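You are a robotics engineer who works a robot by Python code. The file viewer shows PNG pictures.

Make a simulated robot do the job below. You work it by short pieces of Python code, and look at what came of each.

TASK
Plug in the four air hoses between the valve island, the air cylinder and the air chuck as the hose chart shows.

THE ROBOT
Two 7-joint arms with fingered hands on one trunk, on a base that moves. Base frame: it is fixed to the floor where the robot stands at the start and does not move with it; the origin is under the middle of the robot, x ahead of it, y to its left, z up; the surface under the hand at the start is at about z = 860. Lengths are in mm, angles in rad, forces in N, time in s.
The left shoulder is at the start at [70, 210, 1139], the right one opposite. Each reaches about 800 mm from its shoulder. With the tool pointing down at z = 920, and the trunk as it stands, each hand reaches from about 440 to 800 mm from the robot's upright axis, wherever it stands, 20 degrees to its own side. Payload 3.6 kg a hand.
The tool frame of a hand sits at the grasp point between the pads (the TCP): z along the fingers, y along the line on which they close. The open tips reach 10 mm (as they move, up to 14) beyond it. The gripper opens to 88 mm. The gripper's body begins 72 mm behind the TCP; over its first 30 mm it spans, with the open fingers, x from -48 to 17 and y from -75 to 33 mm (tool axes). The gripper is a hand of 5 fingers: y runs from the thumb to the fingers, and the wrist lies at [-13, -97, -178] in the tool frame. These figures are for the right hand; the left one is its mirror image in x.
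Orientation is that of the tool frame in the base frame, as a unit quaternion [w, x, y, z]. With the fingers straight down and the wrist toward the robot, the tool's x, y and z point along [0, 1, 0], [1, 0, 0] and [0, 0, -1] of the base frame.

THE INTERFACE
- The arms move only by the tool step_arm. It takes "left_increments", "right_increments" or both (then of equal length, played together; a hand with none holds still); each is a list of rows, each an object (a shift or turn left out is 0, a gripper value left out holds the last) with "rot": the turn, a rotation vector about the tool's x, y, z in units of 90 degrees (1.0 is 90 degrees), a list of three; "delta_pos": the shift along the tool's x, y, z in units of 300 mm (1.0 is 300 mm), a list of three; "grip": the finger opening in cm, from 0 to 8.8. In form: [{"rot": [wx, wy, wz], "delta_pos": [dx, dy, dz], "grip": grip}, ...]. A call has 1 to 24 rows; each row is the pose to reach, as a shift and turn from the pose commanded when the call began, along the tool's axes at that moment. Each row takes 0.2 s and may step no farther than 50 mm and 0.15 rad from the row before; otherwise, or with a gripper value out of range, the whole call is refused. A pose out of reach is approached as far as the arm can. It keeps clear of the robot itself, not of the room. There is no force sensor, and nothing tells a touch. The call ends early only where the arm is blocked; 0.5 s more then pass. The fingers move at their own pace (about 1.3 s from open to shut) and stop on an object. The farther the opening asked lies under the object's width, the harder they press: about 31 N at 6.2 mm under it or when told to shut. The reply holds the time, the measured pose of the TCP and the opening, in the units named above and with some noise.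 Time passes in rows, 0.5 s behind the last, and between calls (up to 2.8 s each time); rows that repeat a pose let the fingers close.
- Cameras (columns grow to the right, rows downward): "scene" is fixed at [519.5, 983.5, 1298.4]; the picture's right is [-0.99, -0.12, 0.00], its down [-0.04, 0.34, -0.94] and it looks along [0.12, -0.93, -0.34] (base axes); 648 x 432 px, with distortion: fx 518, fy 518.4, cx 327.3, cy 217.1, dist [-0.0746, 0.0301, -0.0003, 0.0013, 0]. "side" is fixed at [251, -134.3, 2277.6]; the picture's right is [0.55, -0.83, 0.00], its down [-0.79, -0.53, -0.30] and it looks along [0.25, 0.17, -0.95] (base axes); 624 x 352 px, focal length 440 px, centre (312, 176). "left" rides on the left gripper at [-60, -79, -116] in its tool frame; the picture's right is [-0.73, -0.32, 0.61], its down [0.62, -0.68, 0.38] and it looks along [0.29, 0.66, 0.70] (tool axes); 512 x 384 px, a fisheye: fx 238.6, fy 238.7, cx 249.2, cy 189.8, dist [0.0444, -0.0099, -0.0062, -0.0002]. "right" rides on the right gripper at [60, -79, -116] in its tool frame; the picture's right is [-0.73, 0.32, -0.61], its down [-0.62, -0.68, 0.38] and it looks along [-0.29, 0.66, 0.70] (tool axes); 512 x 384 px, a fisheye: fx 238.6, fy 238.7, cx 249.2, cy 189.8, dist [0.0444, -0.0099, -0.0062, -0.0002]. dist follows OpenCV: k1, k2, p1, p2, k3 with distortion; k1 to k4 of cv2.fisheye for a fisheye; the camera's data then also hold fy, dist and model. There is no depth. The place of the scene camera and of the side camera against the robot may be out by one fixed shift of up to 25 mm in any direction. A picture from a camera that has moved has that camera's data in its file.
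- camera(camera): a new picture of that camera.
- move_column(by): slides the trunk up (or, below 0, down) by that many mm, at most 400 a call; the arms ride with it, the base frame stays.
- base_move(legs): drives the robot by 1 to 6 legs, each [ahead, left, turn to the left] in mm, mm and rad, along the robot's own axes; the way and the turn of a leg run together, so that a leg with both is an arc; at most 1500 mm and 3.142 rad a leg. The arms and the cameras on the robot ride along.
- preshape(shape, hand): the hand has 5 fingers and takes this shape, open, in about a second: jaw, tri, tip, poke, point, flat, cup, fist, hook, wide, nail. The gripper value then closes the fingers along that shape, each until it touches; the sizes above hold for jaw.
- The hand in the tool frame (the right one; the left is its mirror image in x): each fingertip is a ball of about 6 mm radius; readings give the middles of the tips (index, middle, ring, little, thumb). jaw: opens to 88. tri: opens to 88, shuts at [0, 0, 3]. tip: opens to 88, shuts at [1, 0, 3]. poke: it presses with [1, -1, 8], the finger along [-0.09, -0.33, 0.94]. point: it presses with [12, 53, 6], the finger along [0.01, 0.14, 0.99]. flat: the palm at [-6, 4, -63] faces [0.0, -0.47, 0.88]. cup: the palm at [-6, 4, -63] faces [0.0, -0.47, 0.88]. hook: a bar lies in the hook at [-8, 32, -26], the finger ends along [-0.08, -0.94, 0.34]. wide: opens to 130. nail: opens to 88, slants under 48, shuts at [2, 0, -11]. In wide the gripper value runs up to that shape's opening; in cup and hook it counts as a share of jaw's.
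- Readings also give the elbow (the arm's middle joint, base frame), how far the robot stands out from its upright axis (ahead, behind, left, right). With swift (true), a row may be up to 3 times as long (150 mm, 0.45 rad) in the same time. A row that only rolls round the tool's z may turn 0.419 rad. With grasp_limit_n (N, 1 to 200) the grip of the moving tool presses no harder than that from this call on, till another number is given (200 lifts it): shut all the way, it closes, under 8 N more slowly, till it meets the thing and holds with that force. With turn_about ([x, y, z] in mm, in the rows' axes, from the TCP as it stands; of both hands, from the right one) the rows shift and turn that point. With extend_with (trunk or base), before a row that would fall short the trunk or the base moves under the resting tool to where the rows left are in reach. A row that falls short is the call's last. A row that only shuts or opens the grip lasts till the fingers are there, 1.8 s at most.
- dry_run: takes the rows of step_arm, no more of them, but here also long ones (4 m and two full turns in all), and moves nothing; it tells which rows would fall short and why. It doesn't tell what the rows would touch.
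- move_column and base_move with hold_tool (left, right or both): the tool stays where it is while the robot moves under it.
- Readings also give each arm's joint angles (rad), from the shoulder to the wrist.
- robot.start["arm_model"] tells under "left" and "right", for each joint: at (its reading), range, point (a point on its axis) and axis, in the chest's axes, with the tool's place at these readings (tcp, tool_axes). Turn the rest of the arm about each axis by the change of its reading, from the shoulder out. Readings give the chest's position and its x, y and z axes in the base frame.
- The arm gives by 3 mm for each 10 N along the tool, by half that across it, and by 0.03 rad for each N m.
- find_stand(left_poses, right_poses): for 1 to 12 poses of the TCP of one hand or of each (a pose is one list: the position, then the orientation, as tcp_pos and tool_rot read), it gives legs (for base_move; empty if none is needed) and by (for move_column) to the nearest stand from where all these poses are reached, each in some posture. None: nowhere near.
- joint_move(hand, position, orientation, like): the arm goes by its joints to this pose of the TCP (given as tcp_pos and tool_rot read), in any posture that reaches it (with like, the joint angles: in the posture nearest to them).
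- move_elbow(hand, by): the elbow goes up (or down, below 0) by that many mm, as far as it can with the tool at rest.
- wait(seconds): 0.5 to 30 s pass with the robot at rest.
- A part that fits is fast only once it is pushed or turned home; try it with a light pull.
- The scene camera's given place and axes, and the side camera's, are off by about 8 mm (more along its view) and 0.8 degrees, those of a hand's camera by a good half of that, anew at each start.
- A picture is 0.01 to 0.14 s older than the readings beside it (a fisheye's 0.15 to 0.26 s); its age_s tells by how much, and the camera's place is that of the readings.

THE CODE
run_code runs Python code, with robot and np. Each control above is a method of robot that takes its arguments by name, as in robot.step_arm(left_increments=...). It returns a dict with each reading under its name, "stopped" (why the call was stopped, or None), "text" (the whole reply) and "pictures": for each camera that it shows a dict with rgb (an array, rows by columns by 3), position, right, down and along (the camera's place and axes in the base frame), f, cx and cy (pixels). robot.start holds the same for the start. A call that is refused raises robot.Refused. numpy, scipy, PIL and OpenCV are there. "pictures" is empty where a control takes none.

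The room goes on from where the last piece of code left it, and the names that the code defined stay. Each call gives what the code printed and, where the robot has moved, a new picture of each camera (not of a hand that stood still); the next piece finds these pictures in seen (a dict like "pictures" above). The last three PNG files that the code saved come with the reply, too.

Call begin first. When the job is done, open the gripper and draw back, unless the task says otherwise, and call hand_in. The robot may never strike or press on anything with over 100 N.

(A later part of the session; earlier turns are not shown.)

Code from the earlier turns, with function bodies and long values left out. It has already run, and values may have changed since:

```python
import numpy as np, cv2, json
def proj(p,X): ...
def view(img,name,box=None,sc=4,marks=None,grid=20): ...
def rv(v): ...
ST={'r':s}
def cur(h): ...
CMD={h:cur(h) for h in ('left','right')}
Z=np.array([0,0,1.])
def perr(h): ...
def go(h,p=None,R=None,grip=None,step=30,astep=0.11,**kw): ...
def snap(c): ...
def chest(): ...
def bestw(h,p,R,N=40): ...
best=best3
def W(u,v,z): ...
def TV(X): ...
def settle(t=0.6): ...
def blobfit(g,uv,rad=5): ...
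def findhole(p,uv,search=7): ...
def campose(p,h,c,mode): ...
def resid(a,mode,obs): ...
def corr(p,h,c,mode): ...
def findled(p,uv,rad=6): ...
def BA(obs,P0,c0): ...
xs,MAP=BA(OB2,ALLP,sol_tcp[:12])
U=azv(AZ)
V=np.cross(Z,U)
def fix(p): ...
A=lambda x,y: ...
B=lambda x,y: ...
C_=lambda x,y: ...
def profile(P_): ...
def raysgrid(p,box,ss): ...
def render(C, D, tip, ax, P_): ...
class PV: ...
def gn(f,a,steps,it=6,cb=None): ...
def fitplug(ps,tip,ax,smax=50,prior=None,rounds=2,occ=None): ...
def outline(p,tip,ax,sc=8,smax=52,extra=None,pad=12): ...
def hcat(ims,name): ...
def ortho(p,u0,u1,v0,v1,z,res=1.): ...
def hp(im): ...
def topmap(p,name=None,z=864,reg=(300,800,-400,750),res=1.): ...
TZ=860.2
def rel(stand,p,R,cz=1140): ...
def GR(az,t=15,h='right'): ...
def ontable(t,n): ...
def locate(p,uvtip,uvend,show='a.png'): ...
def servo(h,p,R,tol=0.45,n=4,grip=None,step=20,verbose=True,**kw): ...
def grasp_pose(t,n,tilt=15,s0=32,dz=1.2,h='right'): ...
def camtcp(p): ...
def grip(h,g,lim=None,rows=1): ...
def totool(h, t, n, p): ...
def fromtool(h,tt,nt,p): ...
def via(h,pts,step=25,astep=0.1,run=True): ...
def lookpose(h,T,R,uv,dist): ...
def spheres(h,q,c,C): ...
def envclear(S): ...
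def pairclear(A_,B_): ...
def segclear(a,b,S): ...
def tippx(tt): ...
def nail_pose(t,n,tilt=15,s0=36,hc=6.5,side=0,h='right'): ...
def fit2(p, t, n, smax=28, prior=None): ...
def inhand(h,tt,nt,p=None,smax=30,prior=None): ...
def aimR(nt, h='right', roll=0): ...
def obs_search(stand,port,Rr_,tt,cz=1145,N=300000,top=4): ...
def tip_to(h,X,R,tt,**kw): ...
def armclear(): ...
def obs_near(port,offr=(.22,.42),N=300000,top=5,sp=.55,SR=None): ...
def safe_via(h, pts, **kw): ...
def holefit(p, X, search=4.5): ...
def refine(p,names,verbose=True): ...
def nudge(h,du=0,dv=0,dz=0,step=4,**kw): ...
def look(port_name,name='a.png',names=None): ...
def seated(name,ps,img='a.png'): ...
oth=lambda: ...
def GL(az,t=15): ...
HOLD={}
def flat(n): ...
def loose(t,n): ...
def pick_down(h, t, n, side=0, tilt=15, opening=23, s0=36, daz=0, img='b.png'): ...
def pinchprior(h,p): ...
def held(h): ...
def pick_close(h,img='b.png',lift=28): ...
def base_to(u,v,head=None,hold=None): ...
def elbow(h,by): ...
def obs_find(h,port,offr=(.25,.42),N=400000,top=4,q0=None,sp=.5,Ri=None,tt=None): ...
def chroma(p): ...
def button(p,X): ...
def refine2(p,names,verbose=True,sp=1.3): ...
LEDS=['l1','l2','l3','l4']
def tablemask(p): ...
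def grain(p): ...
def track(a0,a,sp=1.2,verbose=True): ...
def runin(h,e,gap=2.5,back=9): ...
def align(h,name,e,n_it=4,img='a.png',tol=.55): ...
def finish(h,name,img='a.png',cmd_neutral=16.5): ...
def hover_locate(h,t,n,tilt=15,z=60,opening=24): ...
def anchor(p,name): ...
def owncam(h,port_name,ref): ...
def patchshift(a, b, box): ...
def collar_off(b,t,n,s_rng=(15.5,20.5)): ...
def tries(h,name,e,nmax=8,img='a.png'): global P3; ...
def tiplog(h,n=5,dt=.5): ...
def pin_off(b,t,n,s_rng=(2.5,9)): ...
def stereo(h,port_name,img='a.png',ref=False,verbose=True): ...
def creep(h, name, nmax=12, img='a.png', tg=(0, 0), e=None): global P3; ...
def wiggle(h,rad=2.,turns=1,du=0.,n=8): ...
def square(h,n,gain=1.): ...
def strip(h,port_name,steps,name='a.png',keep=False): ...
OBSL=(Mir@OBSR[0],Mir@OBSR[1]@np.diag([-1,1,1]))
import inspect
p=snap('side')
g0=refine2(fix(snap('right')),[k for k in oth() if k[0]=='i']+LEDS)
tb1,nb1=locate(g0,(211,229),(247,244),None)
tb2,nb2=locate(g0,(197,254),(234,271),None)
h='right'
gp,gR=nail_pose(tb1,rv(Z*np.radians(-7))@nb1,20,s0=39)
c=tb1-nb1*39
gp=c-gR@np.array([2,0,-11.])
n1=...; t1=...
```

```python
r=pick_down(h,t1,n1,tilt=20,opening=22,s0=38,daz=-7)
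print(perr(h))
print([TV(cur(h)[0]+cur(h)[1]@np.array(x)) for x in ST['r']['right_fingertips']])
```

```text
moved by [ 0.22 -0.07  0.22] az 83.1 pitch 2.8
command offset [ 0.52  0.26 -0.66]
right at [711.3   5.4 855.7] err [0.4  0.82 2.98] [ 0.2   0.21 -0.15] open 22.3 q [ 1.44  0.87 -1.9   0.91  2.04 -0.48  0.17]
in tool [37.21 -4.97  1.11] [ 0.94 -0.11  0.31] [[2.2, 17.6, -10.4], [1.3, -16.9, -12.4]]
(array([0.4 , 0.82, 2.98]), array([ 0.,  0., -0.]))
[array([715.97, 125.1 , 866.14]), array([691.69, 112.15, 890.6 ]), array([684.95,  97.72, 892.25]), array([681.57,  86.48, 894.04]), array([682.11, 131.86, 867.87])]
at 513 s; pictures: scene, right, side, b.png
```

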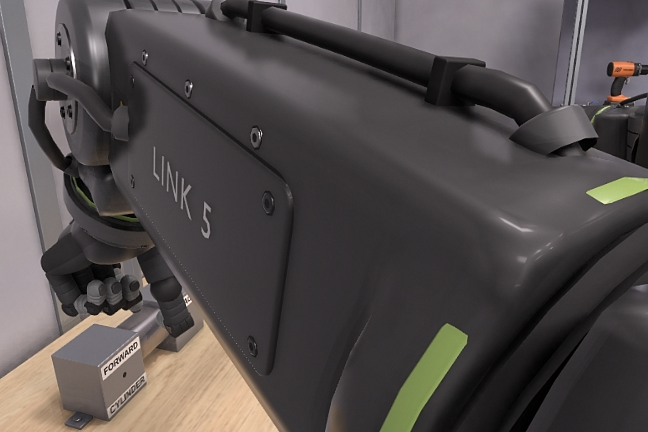

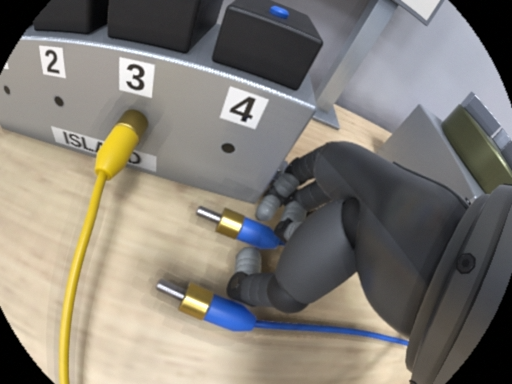

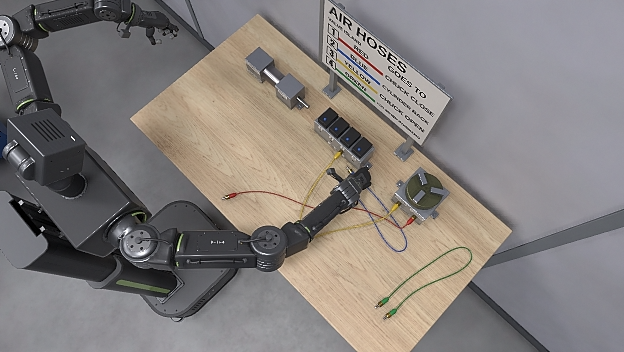

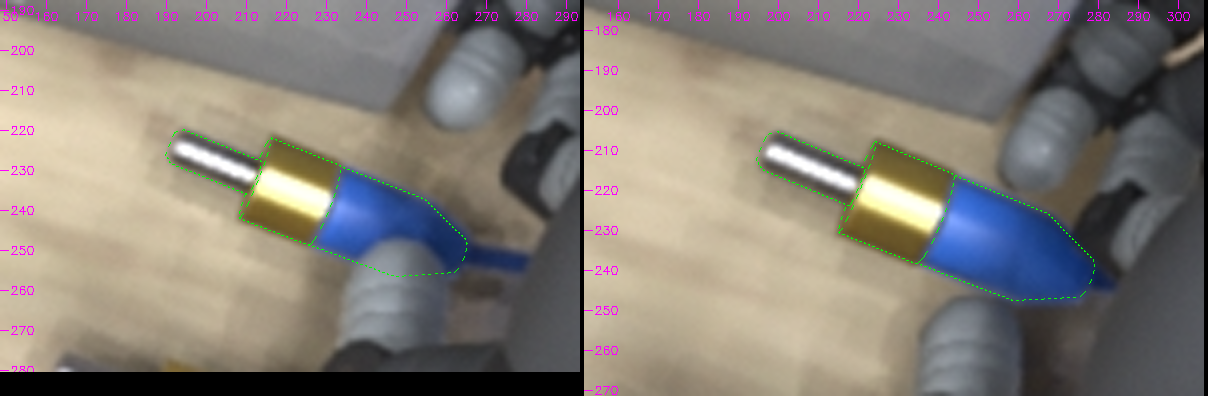

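```python
pick_close(h)
print(HOLD[h],ST['r']['right_opening'],TV(cur(h)[0]))
```

```text
grip None 13.4 [[3.5, 9.8, -10.8], [-6.7, -3.0, -39.6], [1.6, -13.8, -12.8]] err [-0.6   0.52  1.78]
in hand tip [35.2  -2.24  3.67] px [198.76 209.21] yaw -1.6 pitch 25.4 finger offs [[11.0, 1.9], [-11.8, 0.1]] open 10.3
grip None 10.2 [[2.7, 10.7, -11.1], [-5.9, -2.8, -46.0], [1.5, -13.0, -12.1]] err [ 0.38 -1.03  0.78]
in hand tip [35.81 -2.7   2.88] px [198.2  208.74] yaw -1.9 pitch 24.7 finger offs [[12.2, 1.2], [-11.5, 0.5]] open 10.2
(array([35.81, -2.7 ,  2.88]), array([ 0.91, -0.03,  0.42])) 10.2 [699.33 128.88 881.5 ]
at 516 s; pictures: scene, right, side, b.png
```

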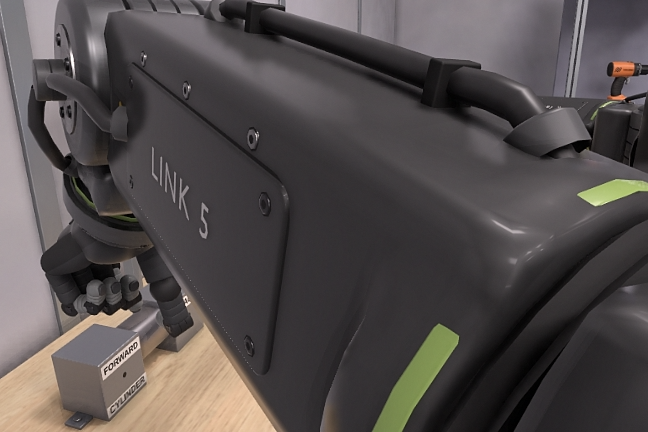

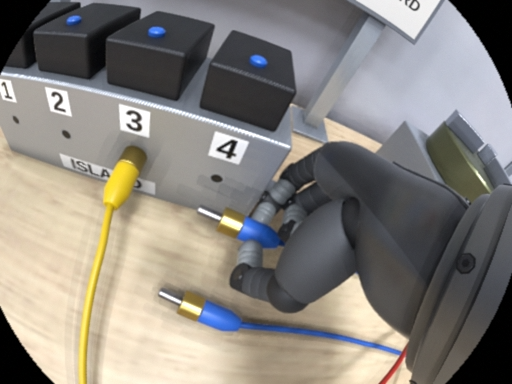

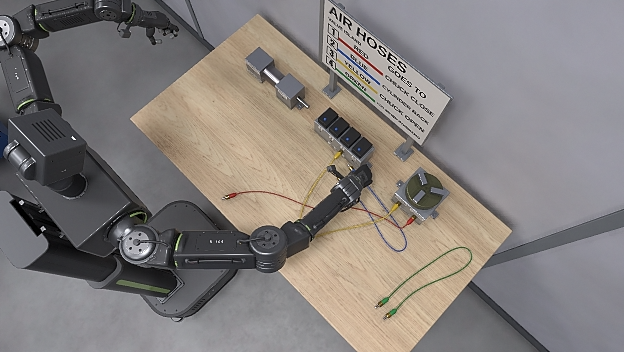

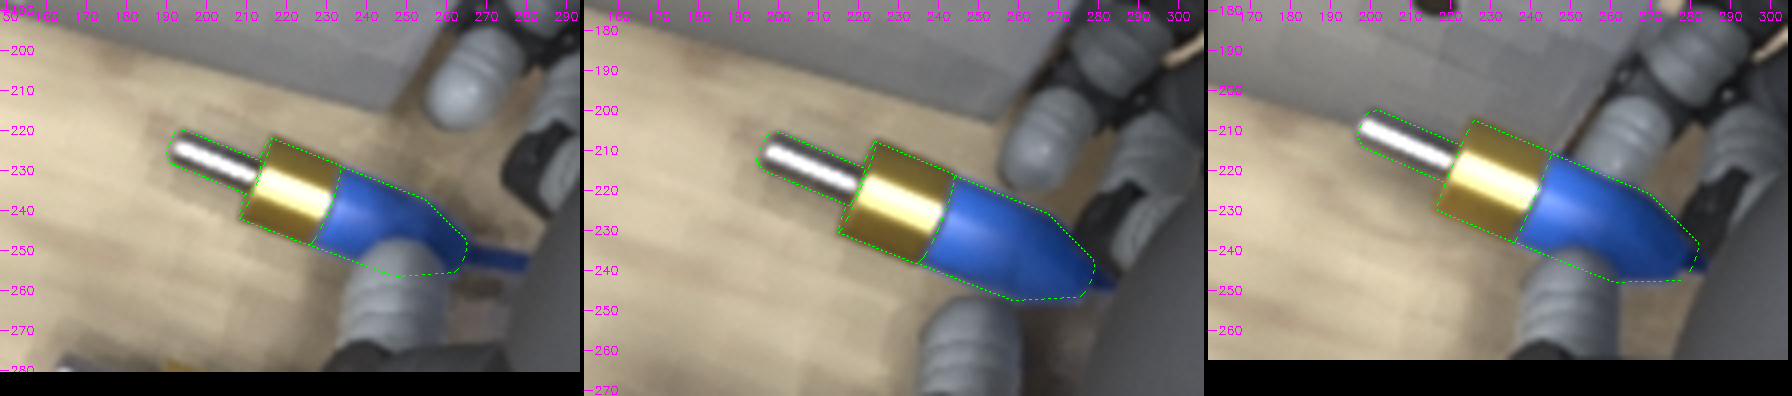

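```python
nudge(h,0,-18,-4,step=6,verbose=False)
p_=CMD[h][0].copy();p_[2]=857.5
go(h,p_,step=4);grip(h,22,200,2);nudge(h,0,0,45,step=8)
tb2,nb2=hover_locate(h,tb2,nb2,tilt=20,z=45,opening=22)
r=pick_down(h,tb2,nb2,tilt=20,opening=22,s0=36)
```

```text
right at [708.7 -12.5 857.6] err [0.97 0.64 0.1 ] [ 0.07  0.4  -0.13] open 10.1 q [ 1.45  0.86 -1.92  0.84  2.16 -0.51  0.05]
grip None 22.0 [[2.2, 17.3, -9.5], [-6.7, -3.2, -40.4], [2.0, -18.1, -12.6]] err [0.67 0.67 0.1 ]
right at [706.9 -12.6 901.7] err [-0.83  0.54 -0.8 ] [ 0.14  0.34 -0.3 ] open 22.0 q [ 1.57  0.91 -1.95  0.93  2.07 -0.57  0.16]
path clear env 1 other 584
TOO CLOSE
Traceback (most recent call last):
  File "code106", line 4, in <module>
    tb2,nb2=hover_locate(h,tb2,nb2,tilt=20,z=45,opening=22)
    ^^^^^^^
TypeError: cannot unpack non-iterable NoneType object
at 522 s; pictures: scene, right, side
```

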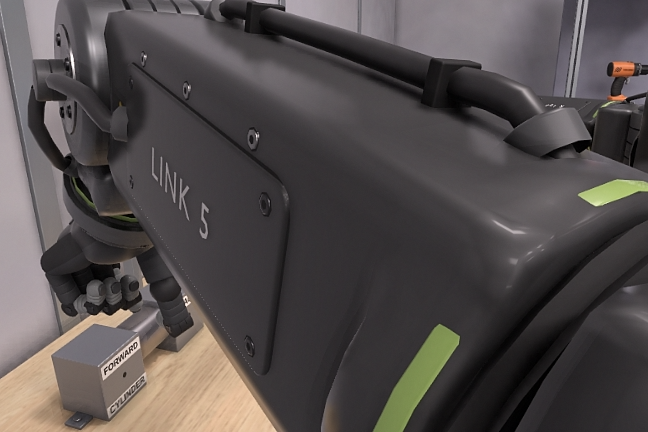

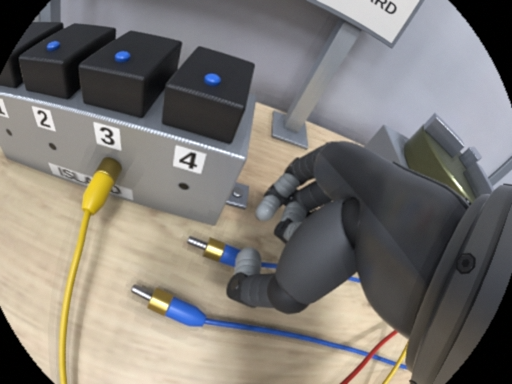

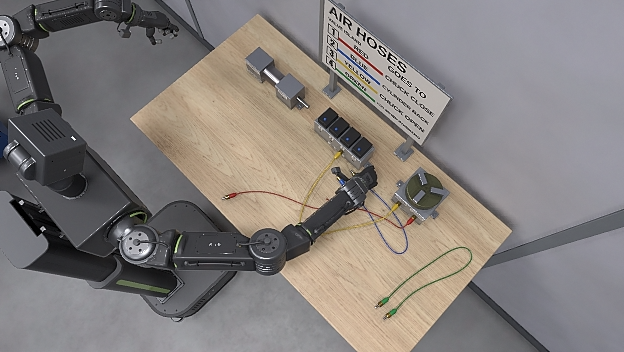

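```python
g0=fix(snap(h));tb2,nb2=locate(g0,(132,289),(205,321),None)
nudge(h,-42,0,0,step=12,verbose=False)
r=hover_locate(h,tb2,nb2,tilt=20,z=45,opening=22)
if r is not None:
    tb2,nb2=r
    r=pick_down(h,tb2,nb2,tilt=20,opening=22,s0=36)
```

```text
tip [657.99 175.37 866.33] az 78.97889551141998 pitch -2.331228081654551
path clear env 20 other 580
right at [666.9  25.9 901.6] err [0.6  1.13 0.92] [0.06 0.07 0.09] open 22.0 q [ 1.68  1.07 -2.06  1.31  1.81 -0.48  0.43]
grip None 22.0 [[2.2, 17.3, -9.5], [-6.7, -3.2, -40.4], [2.0, -18.1, -12.6]] err [0.67 1.37 1.32]
found [660.34 174.61 865.73] az 74.5 pitch -5.0
moved by [-0.99  0.28  0.85] az 76.8 pitch -2.5
command offset [-0.26 -0.03 -0.73]
right at [666.4  24.3 855.7] err [ 0.49 -0.3   3.05] [ 0.16  0.03 -0.21] open 22.8 q [ 1.57  1.03 -2.07  1.26  1.77 -0.38  0.51]
in tool [35.51 -0.21  1.62] [0.92 0.   0.4 ] [[2.4, 17.6, -10.8], [2.0, -18.1, -12.6]]
at 530 s; pictures: scene, right, side, b.png
```

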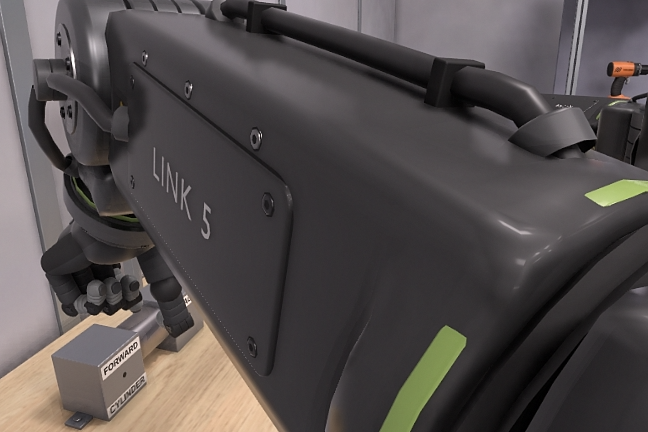

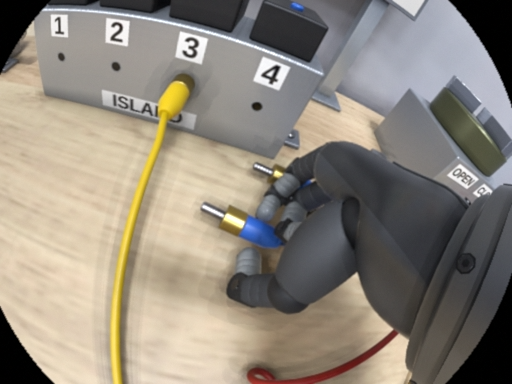

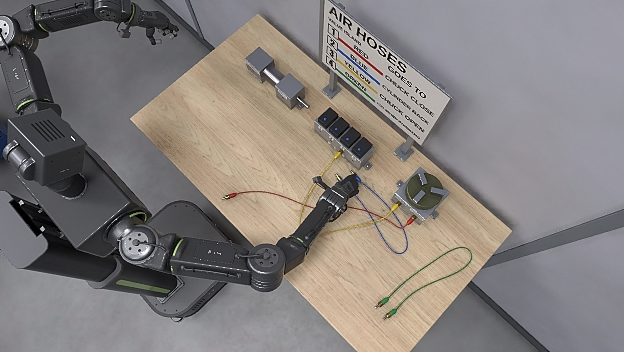

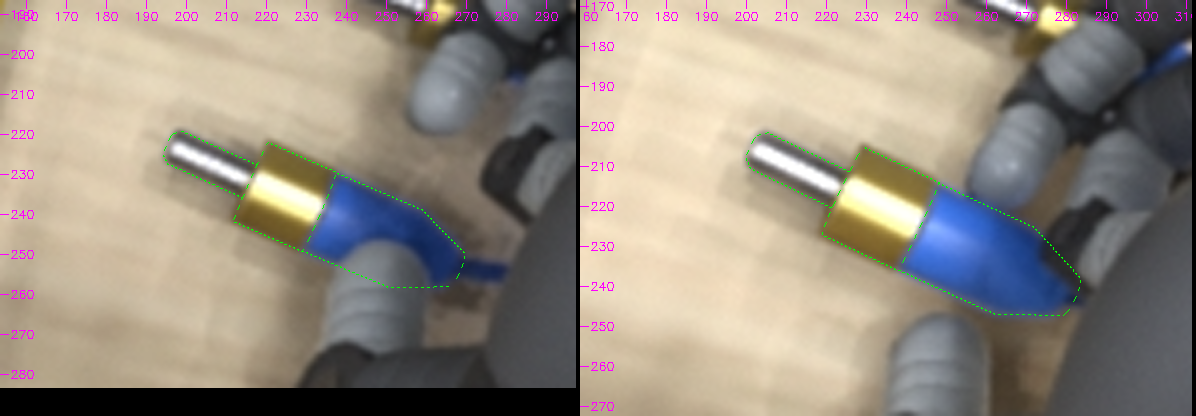

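```python
pick_close(h)
tt,nt=HOLD[h]
via(h,[(W(635,148,905),GR(85,20)),(W(600,175,915),GR(100,20)),(W(560,230,910),GR(105,20)),(W(540,290,900),GR(95,20))],step=14)
i=held(h)
topmap(snap('side'),'a.png')
```

```text
grip None 13.0 [[2.5, 9.4, -10.9], [-7.3, -3.7, -41.1], [2.0, -13.6, -13.2]] err [1.28 0.74 1.35]
in hand tip [35.28 -3.2   1.94] px [199.24 209.41] yaw -1.6 pitch 23.6 finger offs [[11.2, 2.3], [-11.7, -0.0]] open 9.3
grip None 9.5 [[3.5, 9.0, -9.4], [-7.3, -3.0, -45.7], [1.8, -13.2, -11.8]] err [ 0.55 -0.3   0.05]
in hand tip [35.21 -3.1   1.84] px [199.49 209.3 ] yaw -1.9 pitch 23.1 finger offs [[11.0, 2.1], [-11.3, 0.4]] open 9.5
right at [582.7 192.6 899.6] err [ 0.01  2.4  -0.4 ] [-0.11  0.11 -0.09] open 9.1 q [ 1.6   1.24 -1.93  1.97  1.17 -0.57  0.95]
in hand tip [35.77 -2.15  1.47] px [199.77 207.3 ] yaw -1.9 pitch 20.8 finger offs [[10.0, 1.4], [-11.4, 0.6]] open 9.1
at 537 s; pictures: scene, right, side, b.png, a.png
```

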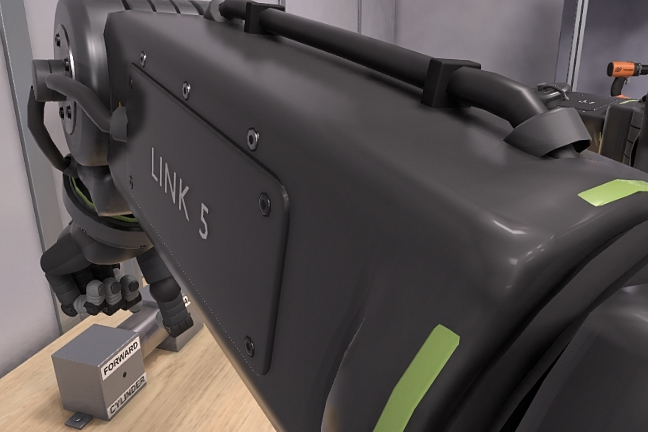

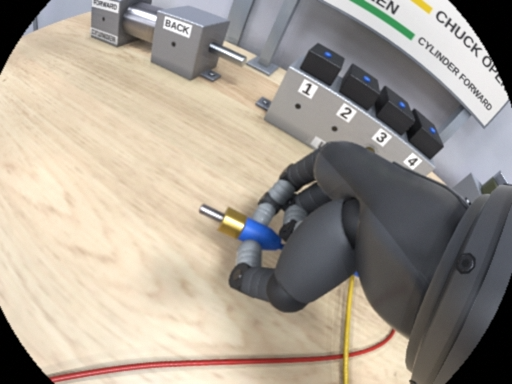

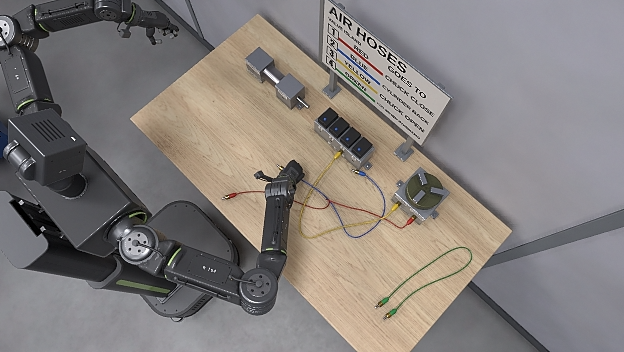

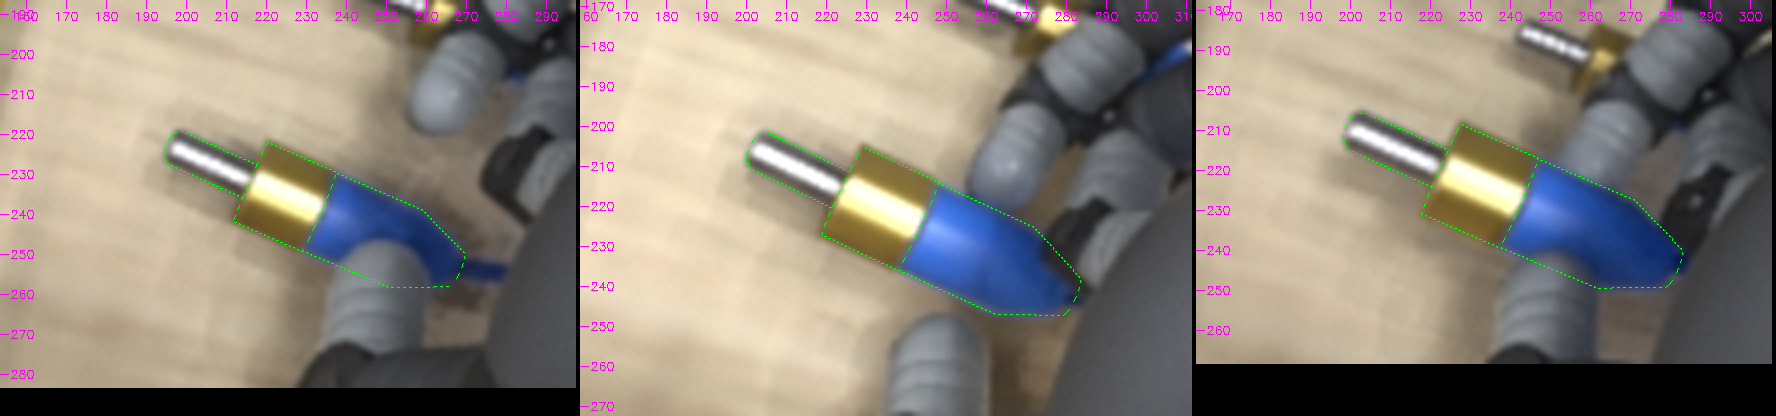

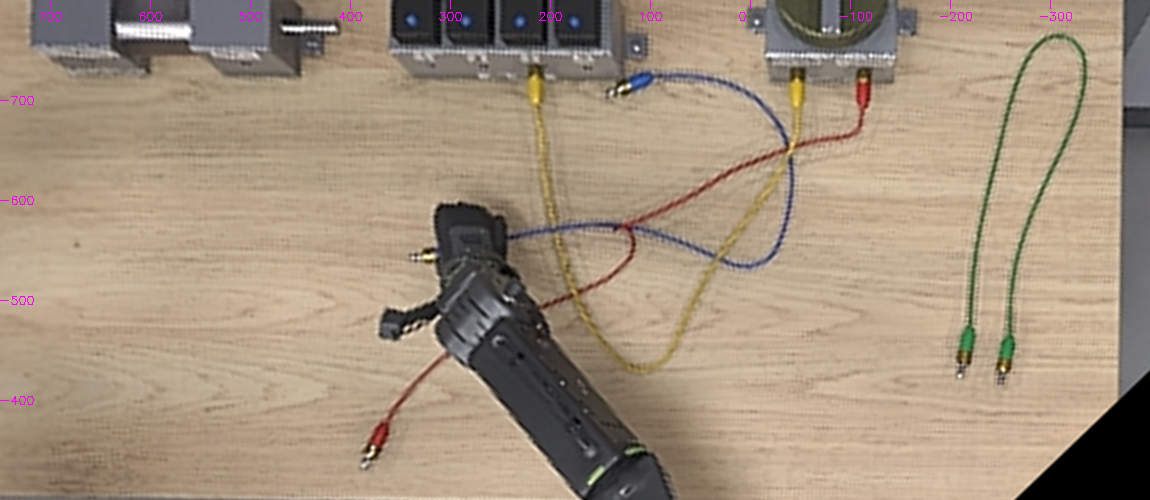

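```python
s=snap('side');print(proj(s,[[519.5,983.5,1298.4],[519.5,983.5,0],[519.5,983.5,800]]),TV(np.array([519.5,983.5,1298.4])))
print(ST['r']['left_elbow'] if 'left_elbow' in ST['r'] else [k for k in ST['r']])
l=snap('left');print(proj(l,[[519.5,983.5,1298.4],[519.5,983.5,0],[519.5,983.5,800]]))
hcat([view(s['rgb'],None,(0,0,300,200),3,None,20),l['rgb']],'a.png')
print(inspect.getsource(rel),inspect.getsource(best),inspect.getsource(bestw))
```

```text
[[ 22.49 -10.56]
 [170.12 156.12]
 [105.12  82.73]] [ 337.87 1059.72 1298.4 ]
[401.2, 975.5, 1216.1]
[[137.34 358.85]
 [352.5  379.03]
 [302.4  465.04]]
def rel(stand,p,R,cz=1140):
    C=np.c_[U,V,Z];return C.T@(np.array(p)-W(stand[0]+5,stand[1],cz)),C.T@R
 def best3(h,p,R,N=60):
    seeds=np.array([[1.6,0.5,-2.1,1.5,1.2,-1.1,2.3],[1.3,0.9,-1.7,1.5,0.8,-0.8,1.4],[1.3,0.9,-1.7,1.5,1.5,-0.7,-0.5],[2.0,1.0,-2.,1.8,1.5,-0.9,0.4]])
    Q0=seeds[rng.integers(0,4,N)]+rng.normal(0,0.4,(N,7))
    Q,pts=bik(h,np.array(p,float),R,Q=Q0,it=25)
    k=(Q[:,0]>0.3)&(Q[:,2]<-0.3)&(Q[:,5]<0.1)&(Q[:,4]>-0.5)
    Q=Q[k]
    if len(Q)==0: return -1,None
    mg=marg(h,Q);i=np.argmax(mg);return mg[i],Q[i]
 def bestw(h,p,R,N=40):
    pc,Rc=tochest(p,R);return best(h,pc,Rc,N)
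at 537 s; pictures: a.png
```

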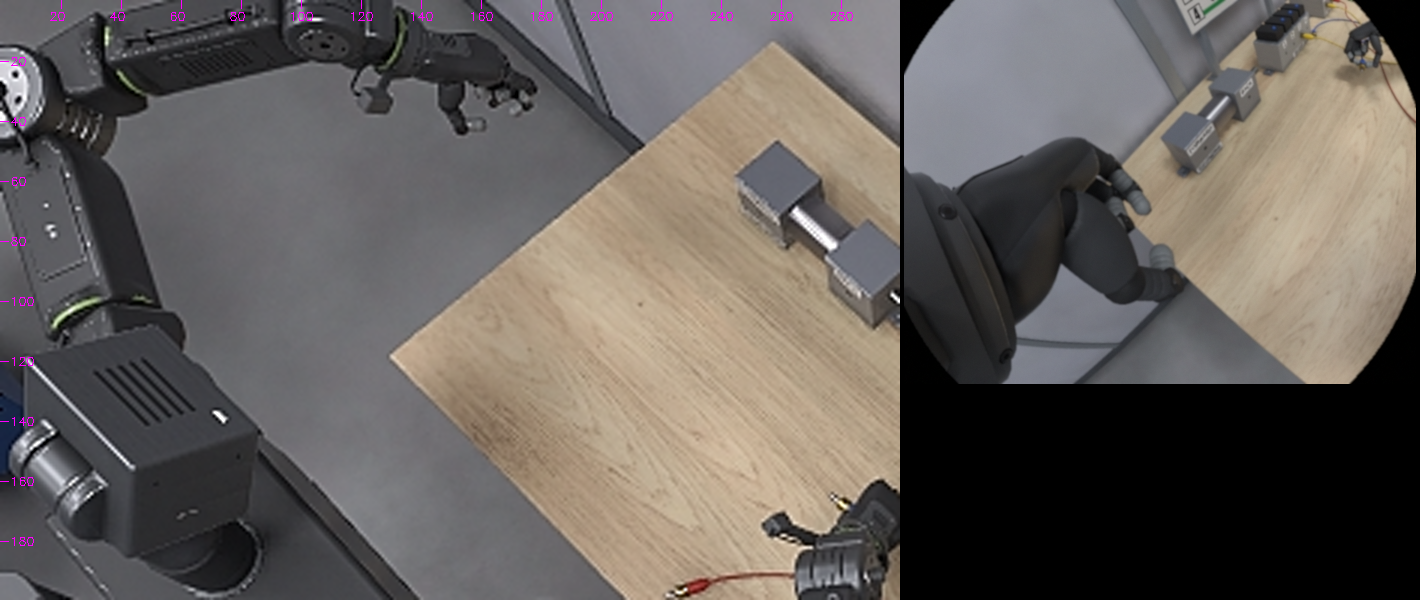

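```python
CAMP=np.array([519.5,983.5,1298.4])
def camclear(dv=(0,)):
    c,C=chest();o=[]
    for hh in('left','right'):
        S=spheres(hh,ST['r'][hh+'_joint angles'],c,C)
        o.append(round(min((np.linalg.norm(S[:,:3]+V*d-CAMP,axis=1)-S[:,3]).min() for d in dv)))
    return o
print(camclear(),camclear(np.arange(0,450,20)))
safe_via('left',[(W(540,740,960),GL(250,10))])
print(camclear(),camclear(np.arange(0,450,20)),TV(np.array(ST['r']['left_elbow'])),ST['r']['chest position'])
Ri=aimR(HOLD[h][1],h);X=MAP['back']
for sv in (800,880,940,1000):
    print(sv,[round(best(h,*rel((30,sv),p,R))[0],2) for p,R in [(W(540,290,900),GR(95,20)),(W(535,380,900),GR(80,20)),(W(565,455,900),GR(45,20)),(X-U*60-Ri@HOLD[h][0],Ri),(X+U*18-Ri@HOLD[h][0],Ri)]], round(best('left',*rel((30,sv),X+OBSL[0],OBSL[1]))[0],2))
```

```text
[55, 788] [-2, 406]
path clear env 99 other 383
left at [663.2 633.1 958.1] err [ 1.13 -0.04 -1.9 ] [-0.18 -0.04  0.05] open 24.4 q [ 1.84  1.15 -1.98  2.04  1.32 -0.75  0.74]
[86, 787] [70, 405] [ 258.63 1013.21 1187.1 ] [130.3, 525.4, 1158.2]
800 [np.float64(0.58), np.float64(0.75), np.float64(0.4), np.float64(0.11), np.float64(0.18)] 0.31
880 [np.float64(0.33), np.float64(0.76), np.float64(0.53), np.float64(0.15), np.float64(0.22)] 0.6
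940 [-1, np.float64(0.68), np.float64(0.63), np.float64(0.2), np.float64(0.29)] 0.35
1000 [-1, np.float64(0.5), np.float64(0.72), np.float64(0.26), np.float64(0.36)] 0.17
at 539 s; pictures: scene, left, side
```

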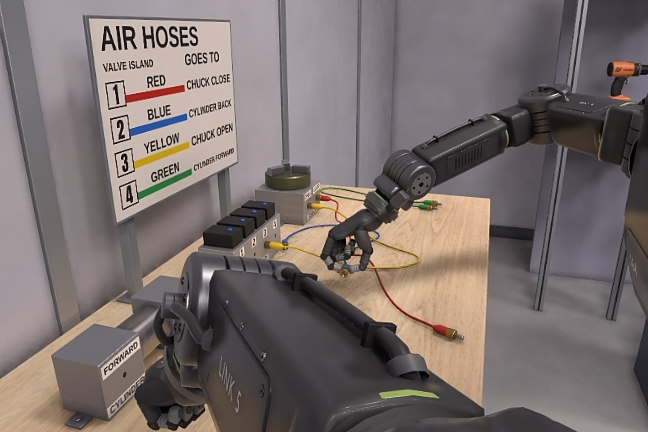

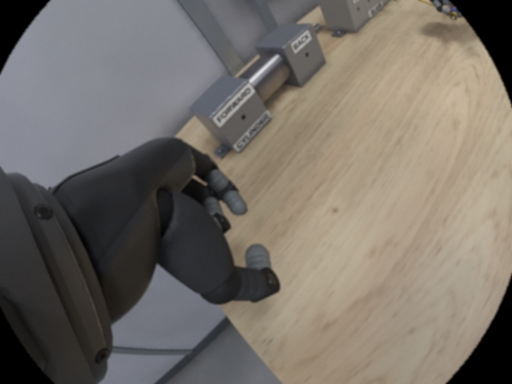

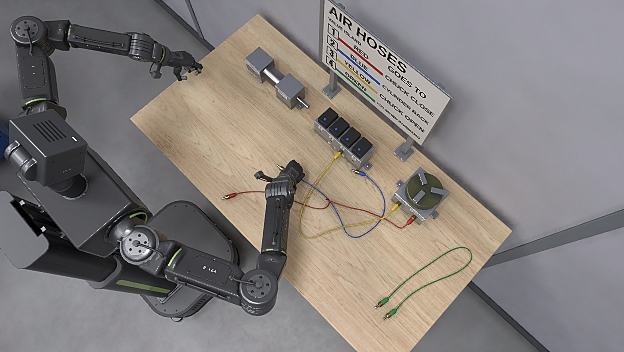

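```python
base_to(30,760,hold='right')
via(h,[(W(535,380,900),GR(80,20))],step=14)
i=held(h)
base_to(30,955,hold='right')
i2=held(h);hcat([i,i2],'b.png')
topmap(snap('side'),'a.png')
```

```text
base None U,V 32 754 head -10.8 chest z 1162.6 L [540.6  954.53 958.9 ] R [541.11 286.14 898.9 ]
right at [593.4 280.2 900.6] err [-0.24  0.53  0.6 ] [-0.19 -0.21 -0.05] open 8.2 q [ 1.49  1.46 -1.8   1.87  1.27 -0.57  0.83]
in hand tip [35.93 -0.77  1.23] px [200.79 205.27] yaw 0.9 pitch 21.3 finger offs [[10.3, 1.7], [-11.3, -0.2]] open 8.2
base None U,V 31 958 head -10.7 chest z 1162.4 L [ 537.77 1153.45  958.9 ] R [535.53 377.38 901.3 ]
in hand tip [35.69 -2.23  1.16] px [200.04 207.31] yaw 0.1 pitch 22.1 finger offs [[11.3, 2.2], [-11.7, 0.5]] open 8.6
at 551 s; pictures: scene, right, left, side, b.png, a.png
```

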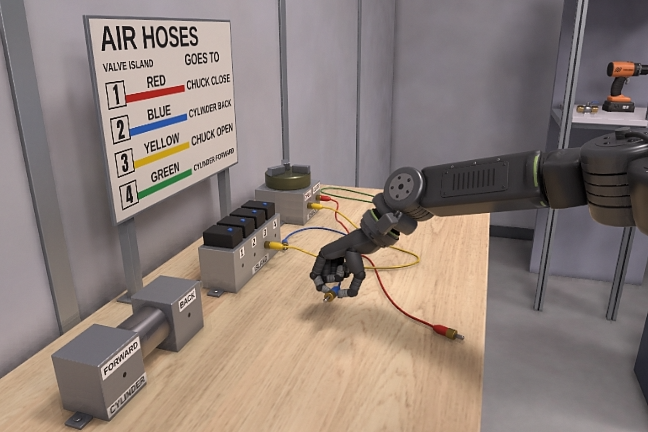

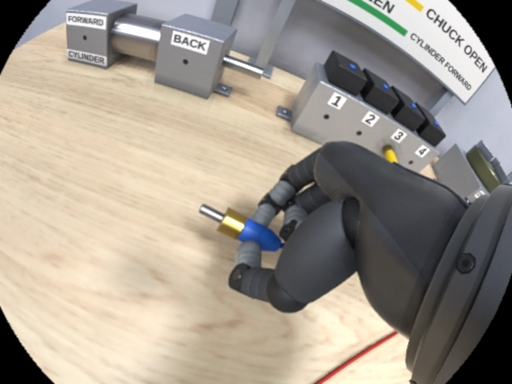

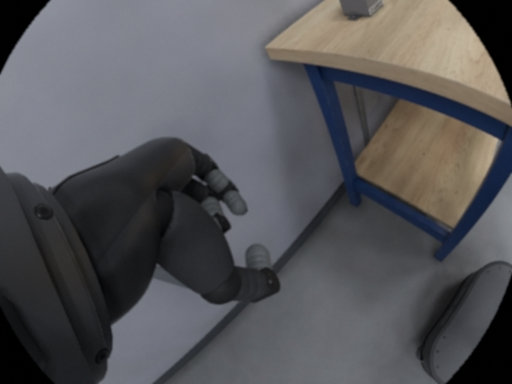

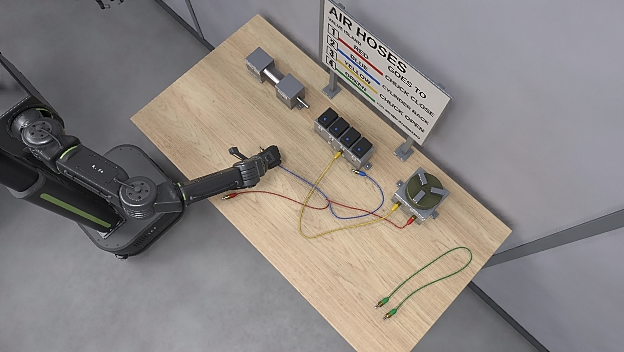

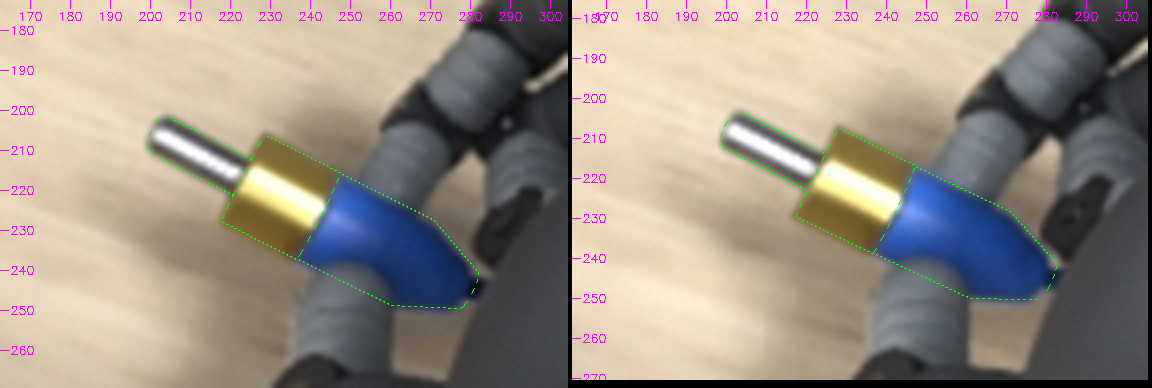

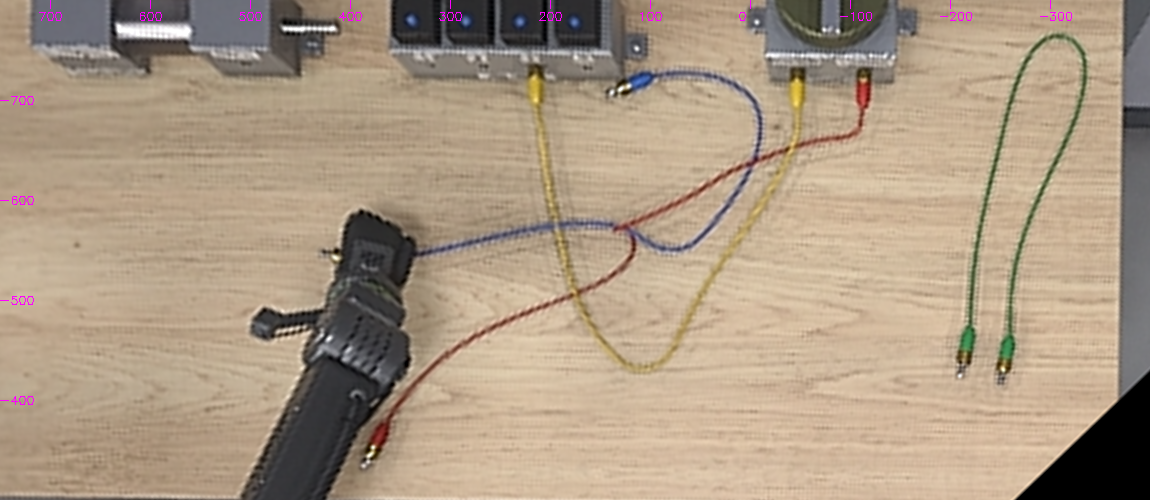

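```python
tt,nt=HOLD[h];Ri=aimR(nt,h);X=MAP['back']
via(h,[(W(540,440,900),GR(60,20)),(W(570,480,898),GR(28,20)),(X-U*65-Ri@tt,Ri)],step=12)
i=held(h);hcat([i],'b.png')
topmap(snap('side'),'a.png')
```

```text
right at [696.7 369.9 888.4] err [-1.13  0.26 -1.7 ] [ 0.24  0.13 -0.11] open 8.8 q [ 1.39  1.04 -1.67  1.47  0.74 -1.36  2.33]
in hand tip [36.21 -2.73  0.47] px [199.5  207.02] yaw -1.2 pitch 19.6 finger offs [[11.0, 1.7], [-10.7, -0.2]] open 8.8
at 555 s; pictures: scene, right, side, b.png, a.png
```

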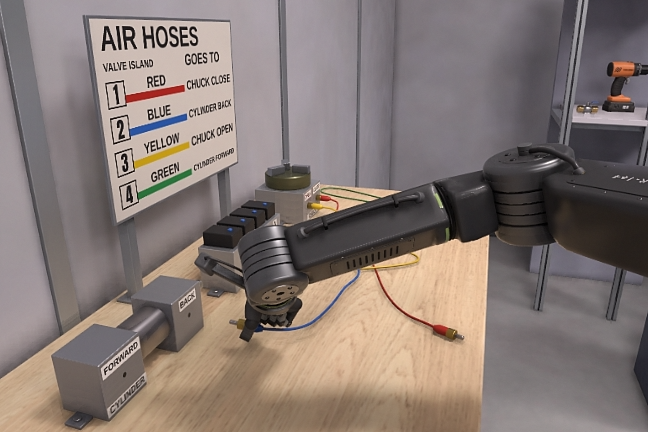

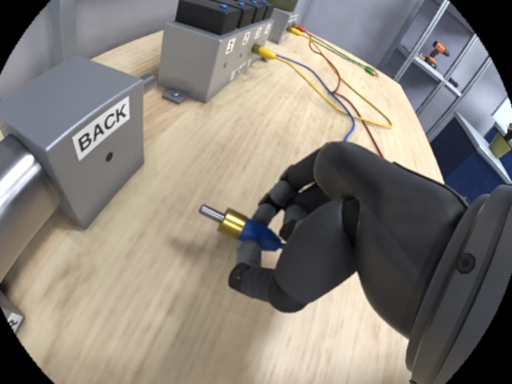

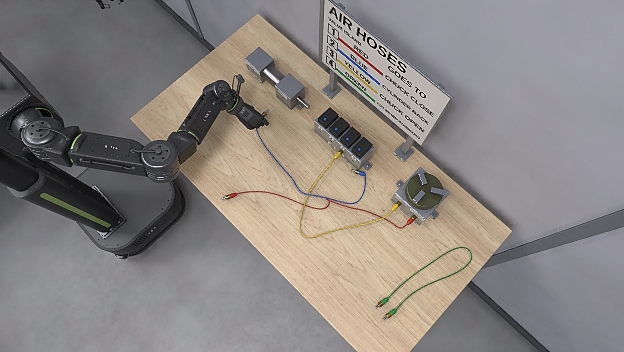

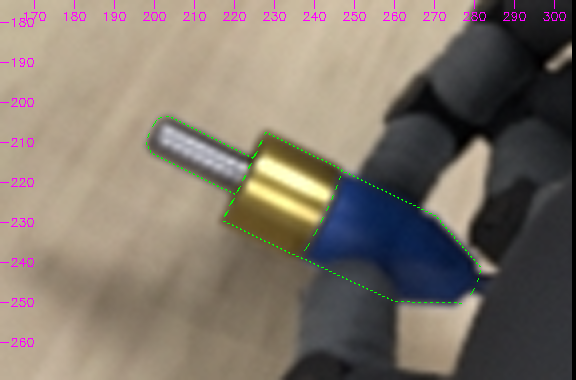

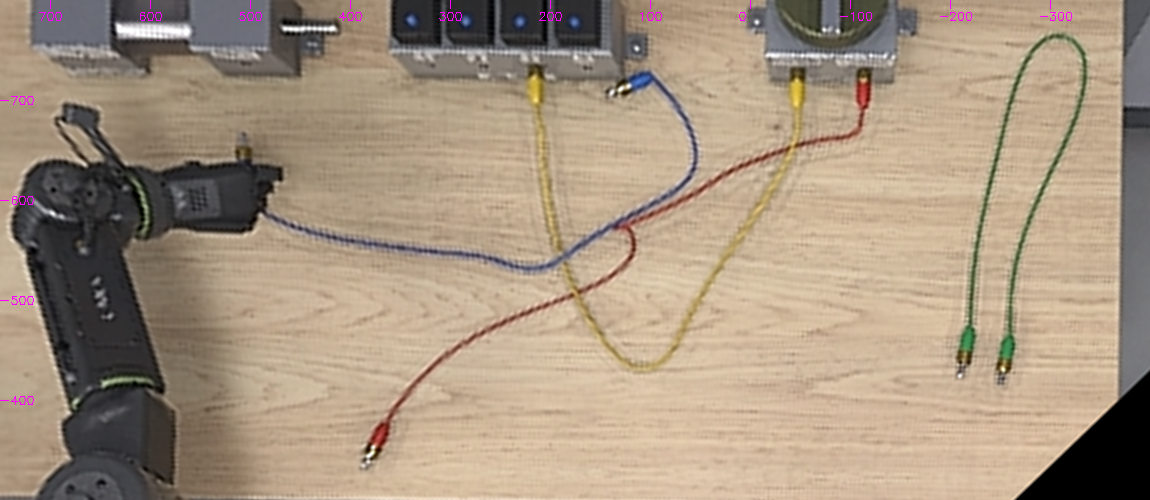

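```python
grip(h,0,12,2)
Ro=OBSL[1];po=X+OBSL[0]
print(TV(po),np.c_[U,V,Z].T@Ro, np.c_[U,V,Z].T@CMD['left'][1])
from scipy.spatial.transform import Rotation as Rot
print(np.degrees(np.linalg.norm(Rot.from_matrix(CMD['left'][1].T@Ro).as_rotvec())))
print(bestw('left',po,Ro), ST['r']['left_joint angles'])
ok=safe_via('left',[(po+W(-30,200,20),Ro)],run=False);print(ok)
```

```text
grip None 8.5 [[3.5, 9.0, -9.4], [-7.0, -3.7, -47.5], [2.8, -12.7, -11.6]] err [-1.19  0.26 -1.8 ]
[598.02 675.68 986.95] [[-0.63 -0.42  0.65]
 [-0.23 -0.7  -0.68]
 [ 0.74 -0.58  0.35]] [[ 0.33  0.94 -0.06]
 [ 0.93 -0.34 -0.17]
 [-0.18  0.   -0.98]]
171.910901442342
(np.float64(0.33943690979816526), array([ 1.07, -0.06, -1.39,  1.09,  2.52, -0.17,  2.48])) [1.827, 1.145, -1.984, 2.04, 1.299, -0.737, 0.745]
path clear env 107 other 210
True
at 555 s; pictures: scene, side
```

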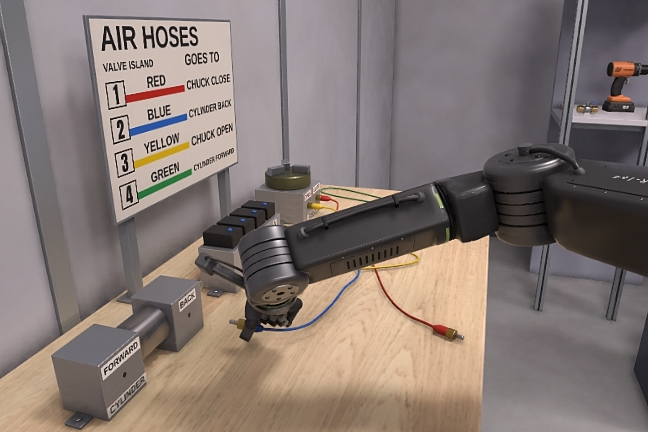

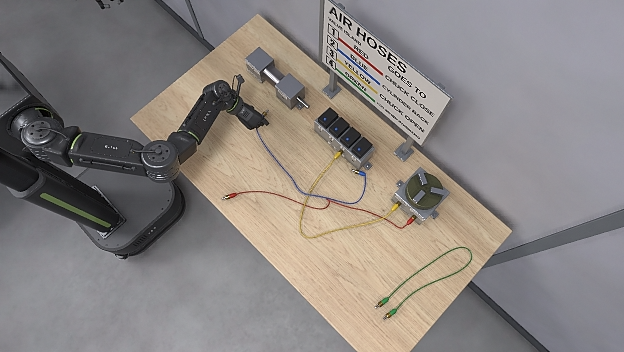

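```python
ok=safe_via('left',[(po+W(-30,200,20),Ro)])
print(armclear(),camclear())
```

```text
path clear env 107 other 210
left at [ 712.6  763.7 1006. ] err [-0.98  1.95 -0.95] [ 0.13 -0.09 -0.15] open 24.4 q [ 1.55  0.56 -2.05  1.78 -1.8  -0.4   0.93]
clear env L 108 R 28 pair 212
None [184, 414]
at 563 s; pictures: scene, left, side
```

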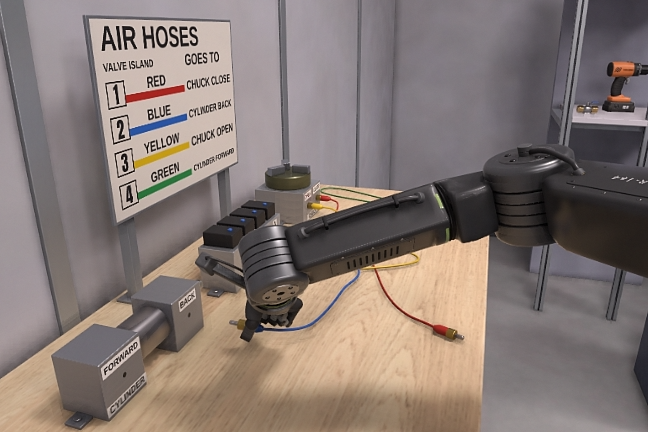

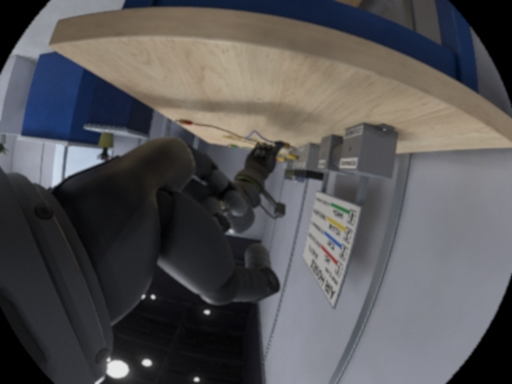

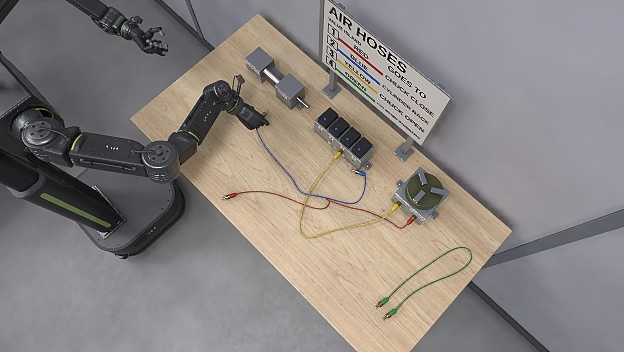

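```python
ok=safe_via('left',[(po,Ro)])
armclear()
i=held(h);tt,nt=HOLD[h];Ri=aimR(nt,h);tip_to(h,X-U*35,Ri,tt,step=6,astep=.02);settle()
armclear()
ANCH=[]
e,n=stereo(h,'back','a.png')
```

```text
path clear env 60 other 41
left at [706.  562.5 987.3] err [-1.83  2.91  0.35] [ 0.28 -0.31 -0.34] open 24.4 q [ 1.39 -0.07 -1.91  1.13 -1.78 -0.31  1.  ]
clear env L 63 R 30 pair 43
in hand tip [35.6  -3.04  1.1 ] px [199.59 208.41] yaw -1.9 pitch 20.1 finger offs [[10.5, 1.1], [-10.5, 0.1]] open 8.4
right at [727.4 365.  889.1] err [ 0.36  0.21 -2.15] [0.04 0.09 0.03] open 8.4 q [ 1.48  0.9  -1.77  1.27  0.85 -1.34  2.28]
clear env L 64 R 31 pair 37
right 313 res [('back', [-0.0, -0.0])] shift [-0.87 -0.44 -0.09] rot [-0.01  0.01 -0.01]
   anchors []
left 314 res [('back', [-0.3, -0.0]), ('fwd', [0.2, -0.0])] shift [-1.12 -1.94  0.3 ] rot [-0.02  0.    0.  ]
TIP [-35.64   1.36   1.29] yaw 1.1 pitch 2.9 collar 2.0 w 13.7 pin 1.8 (0.24 0.05) px [199.9 207.3] d 134.2
at 569 s; pictures: scene, right, left, side, a.png
```

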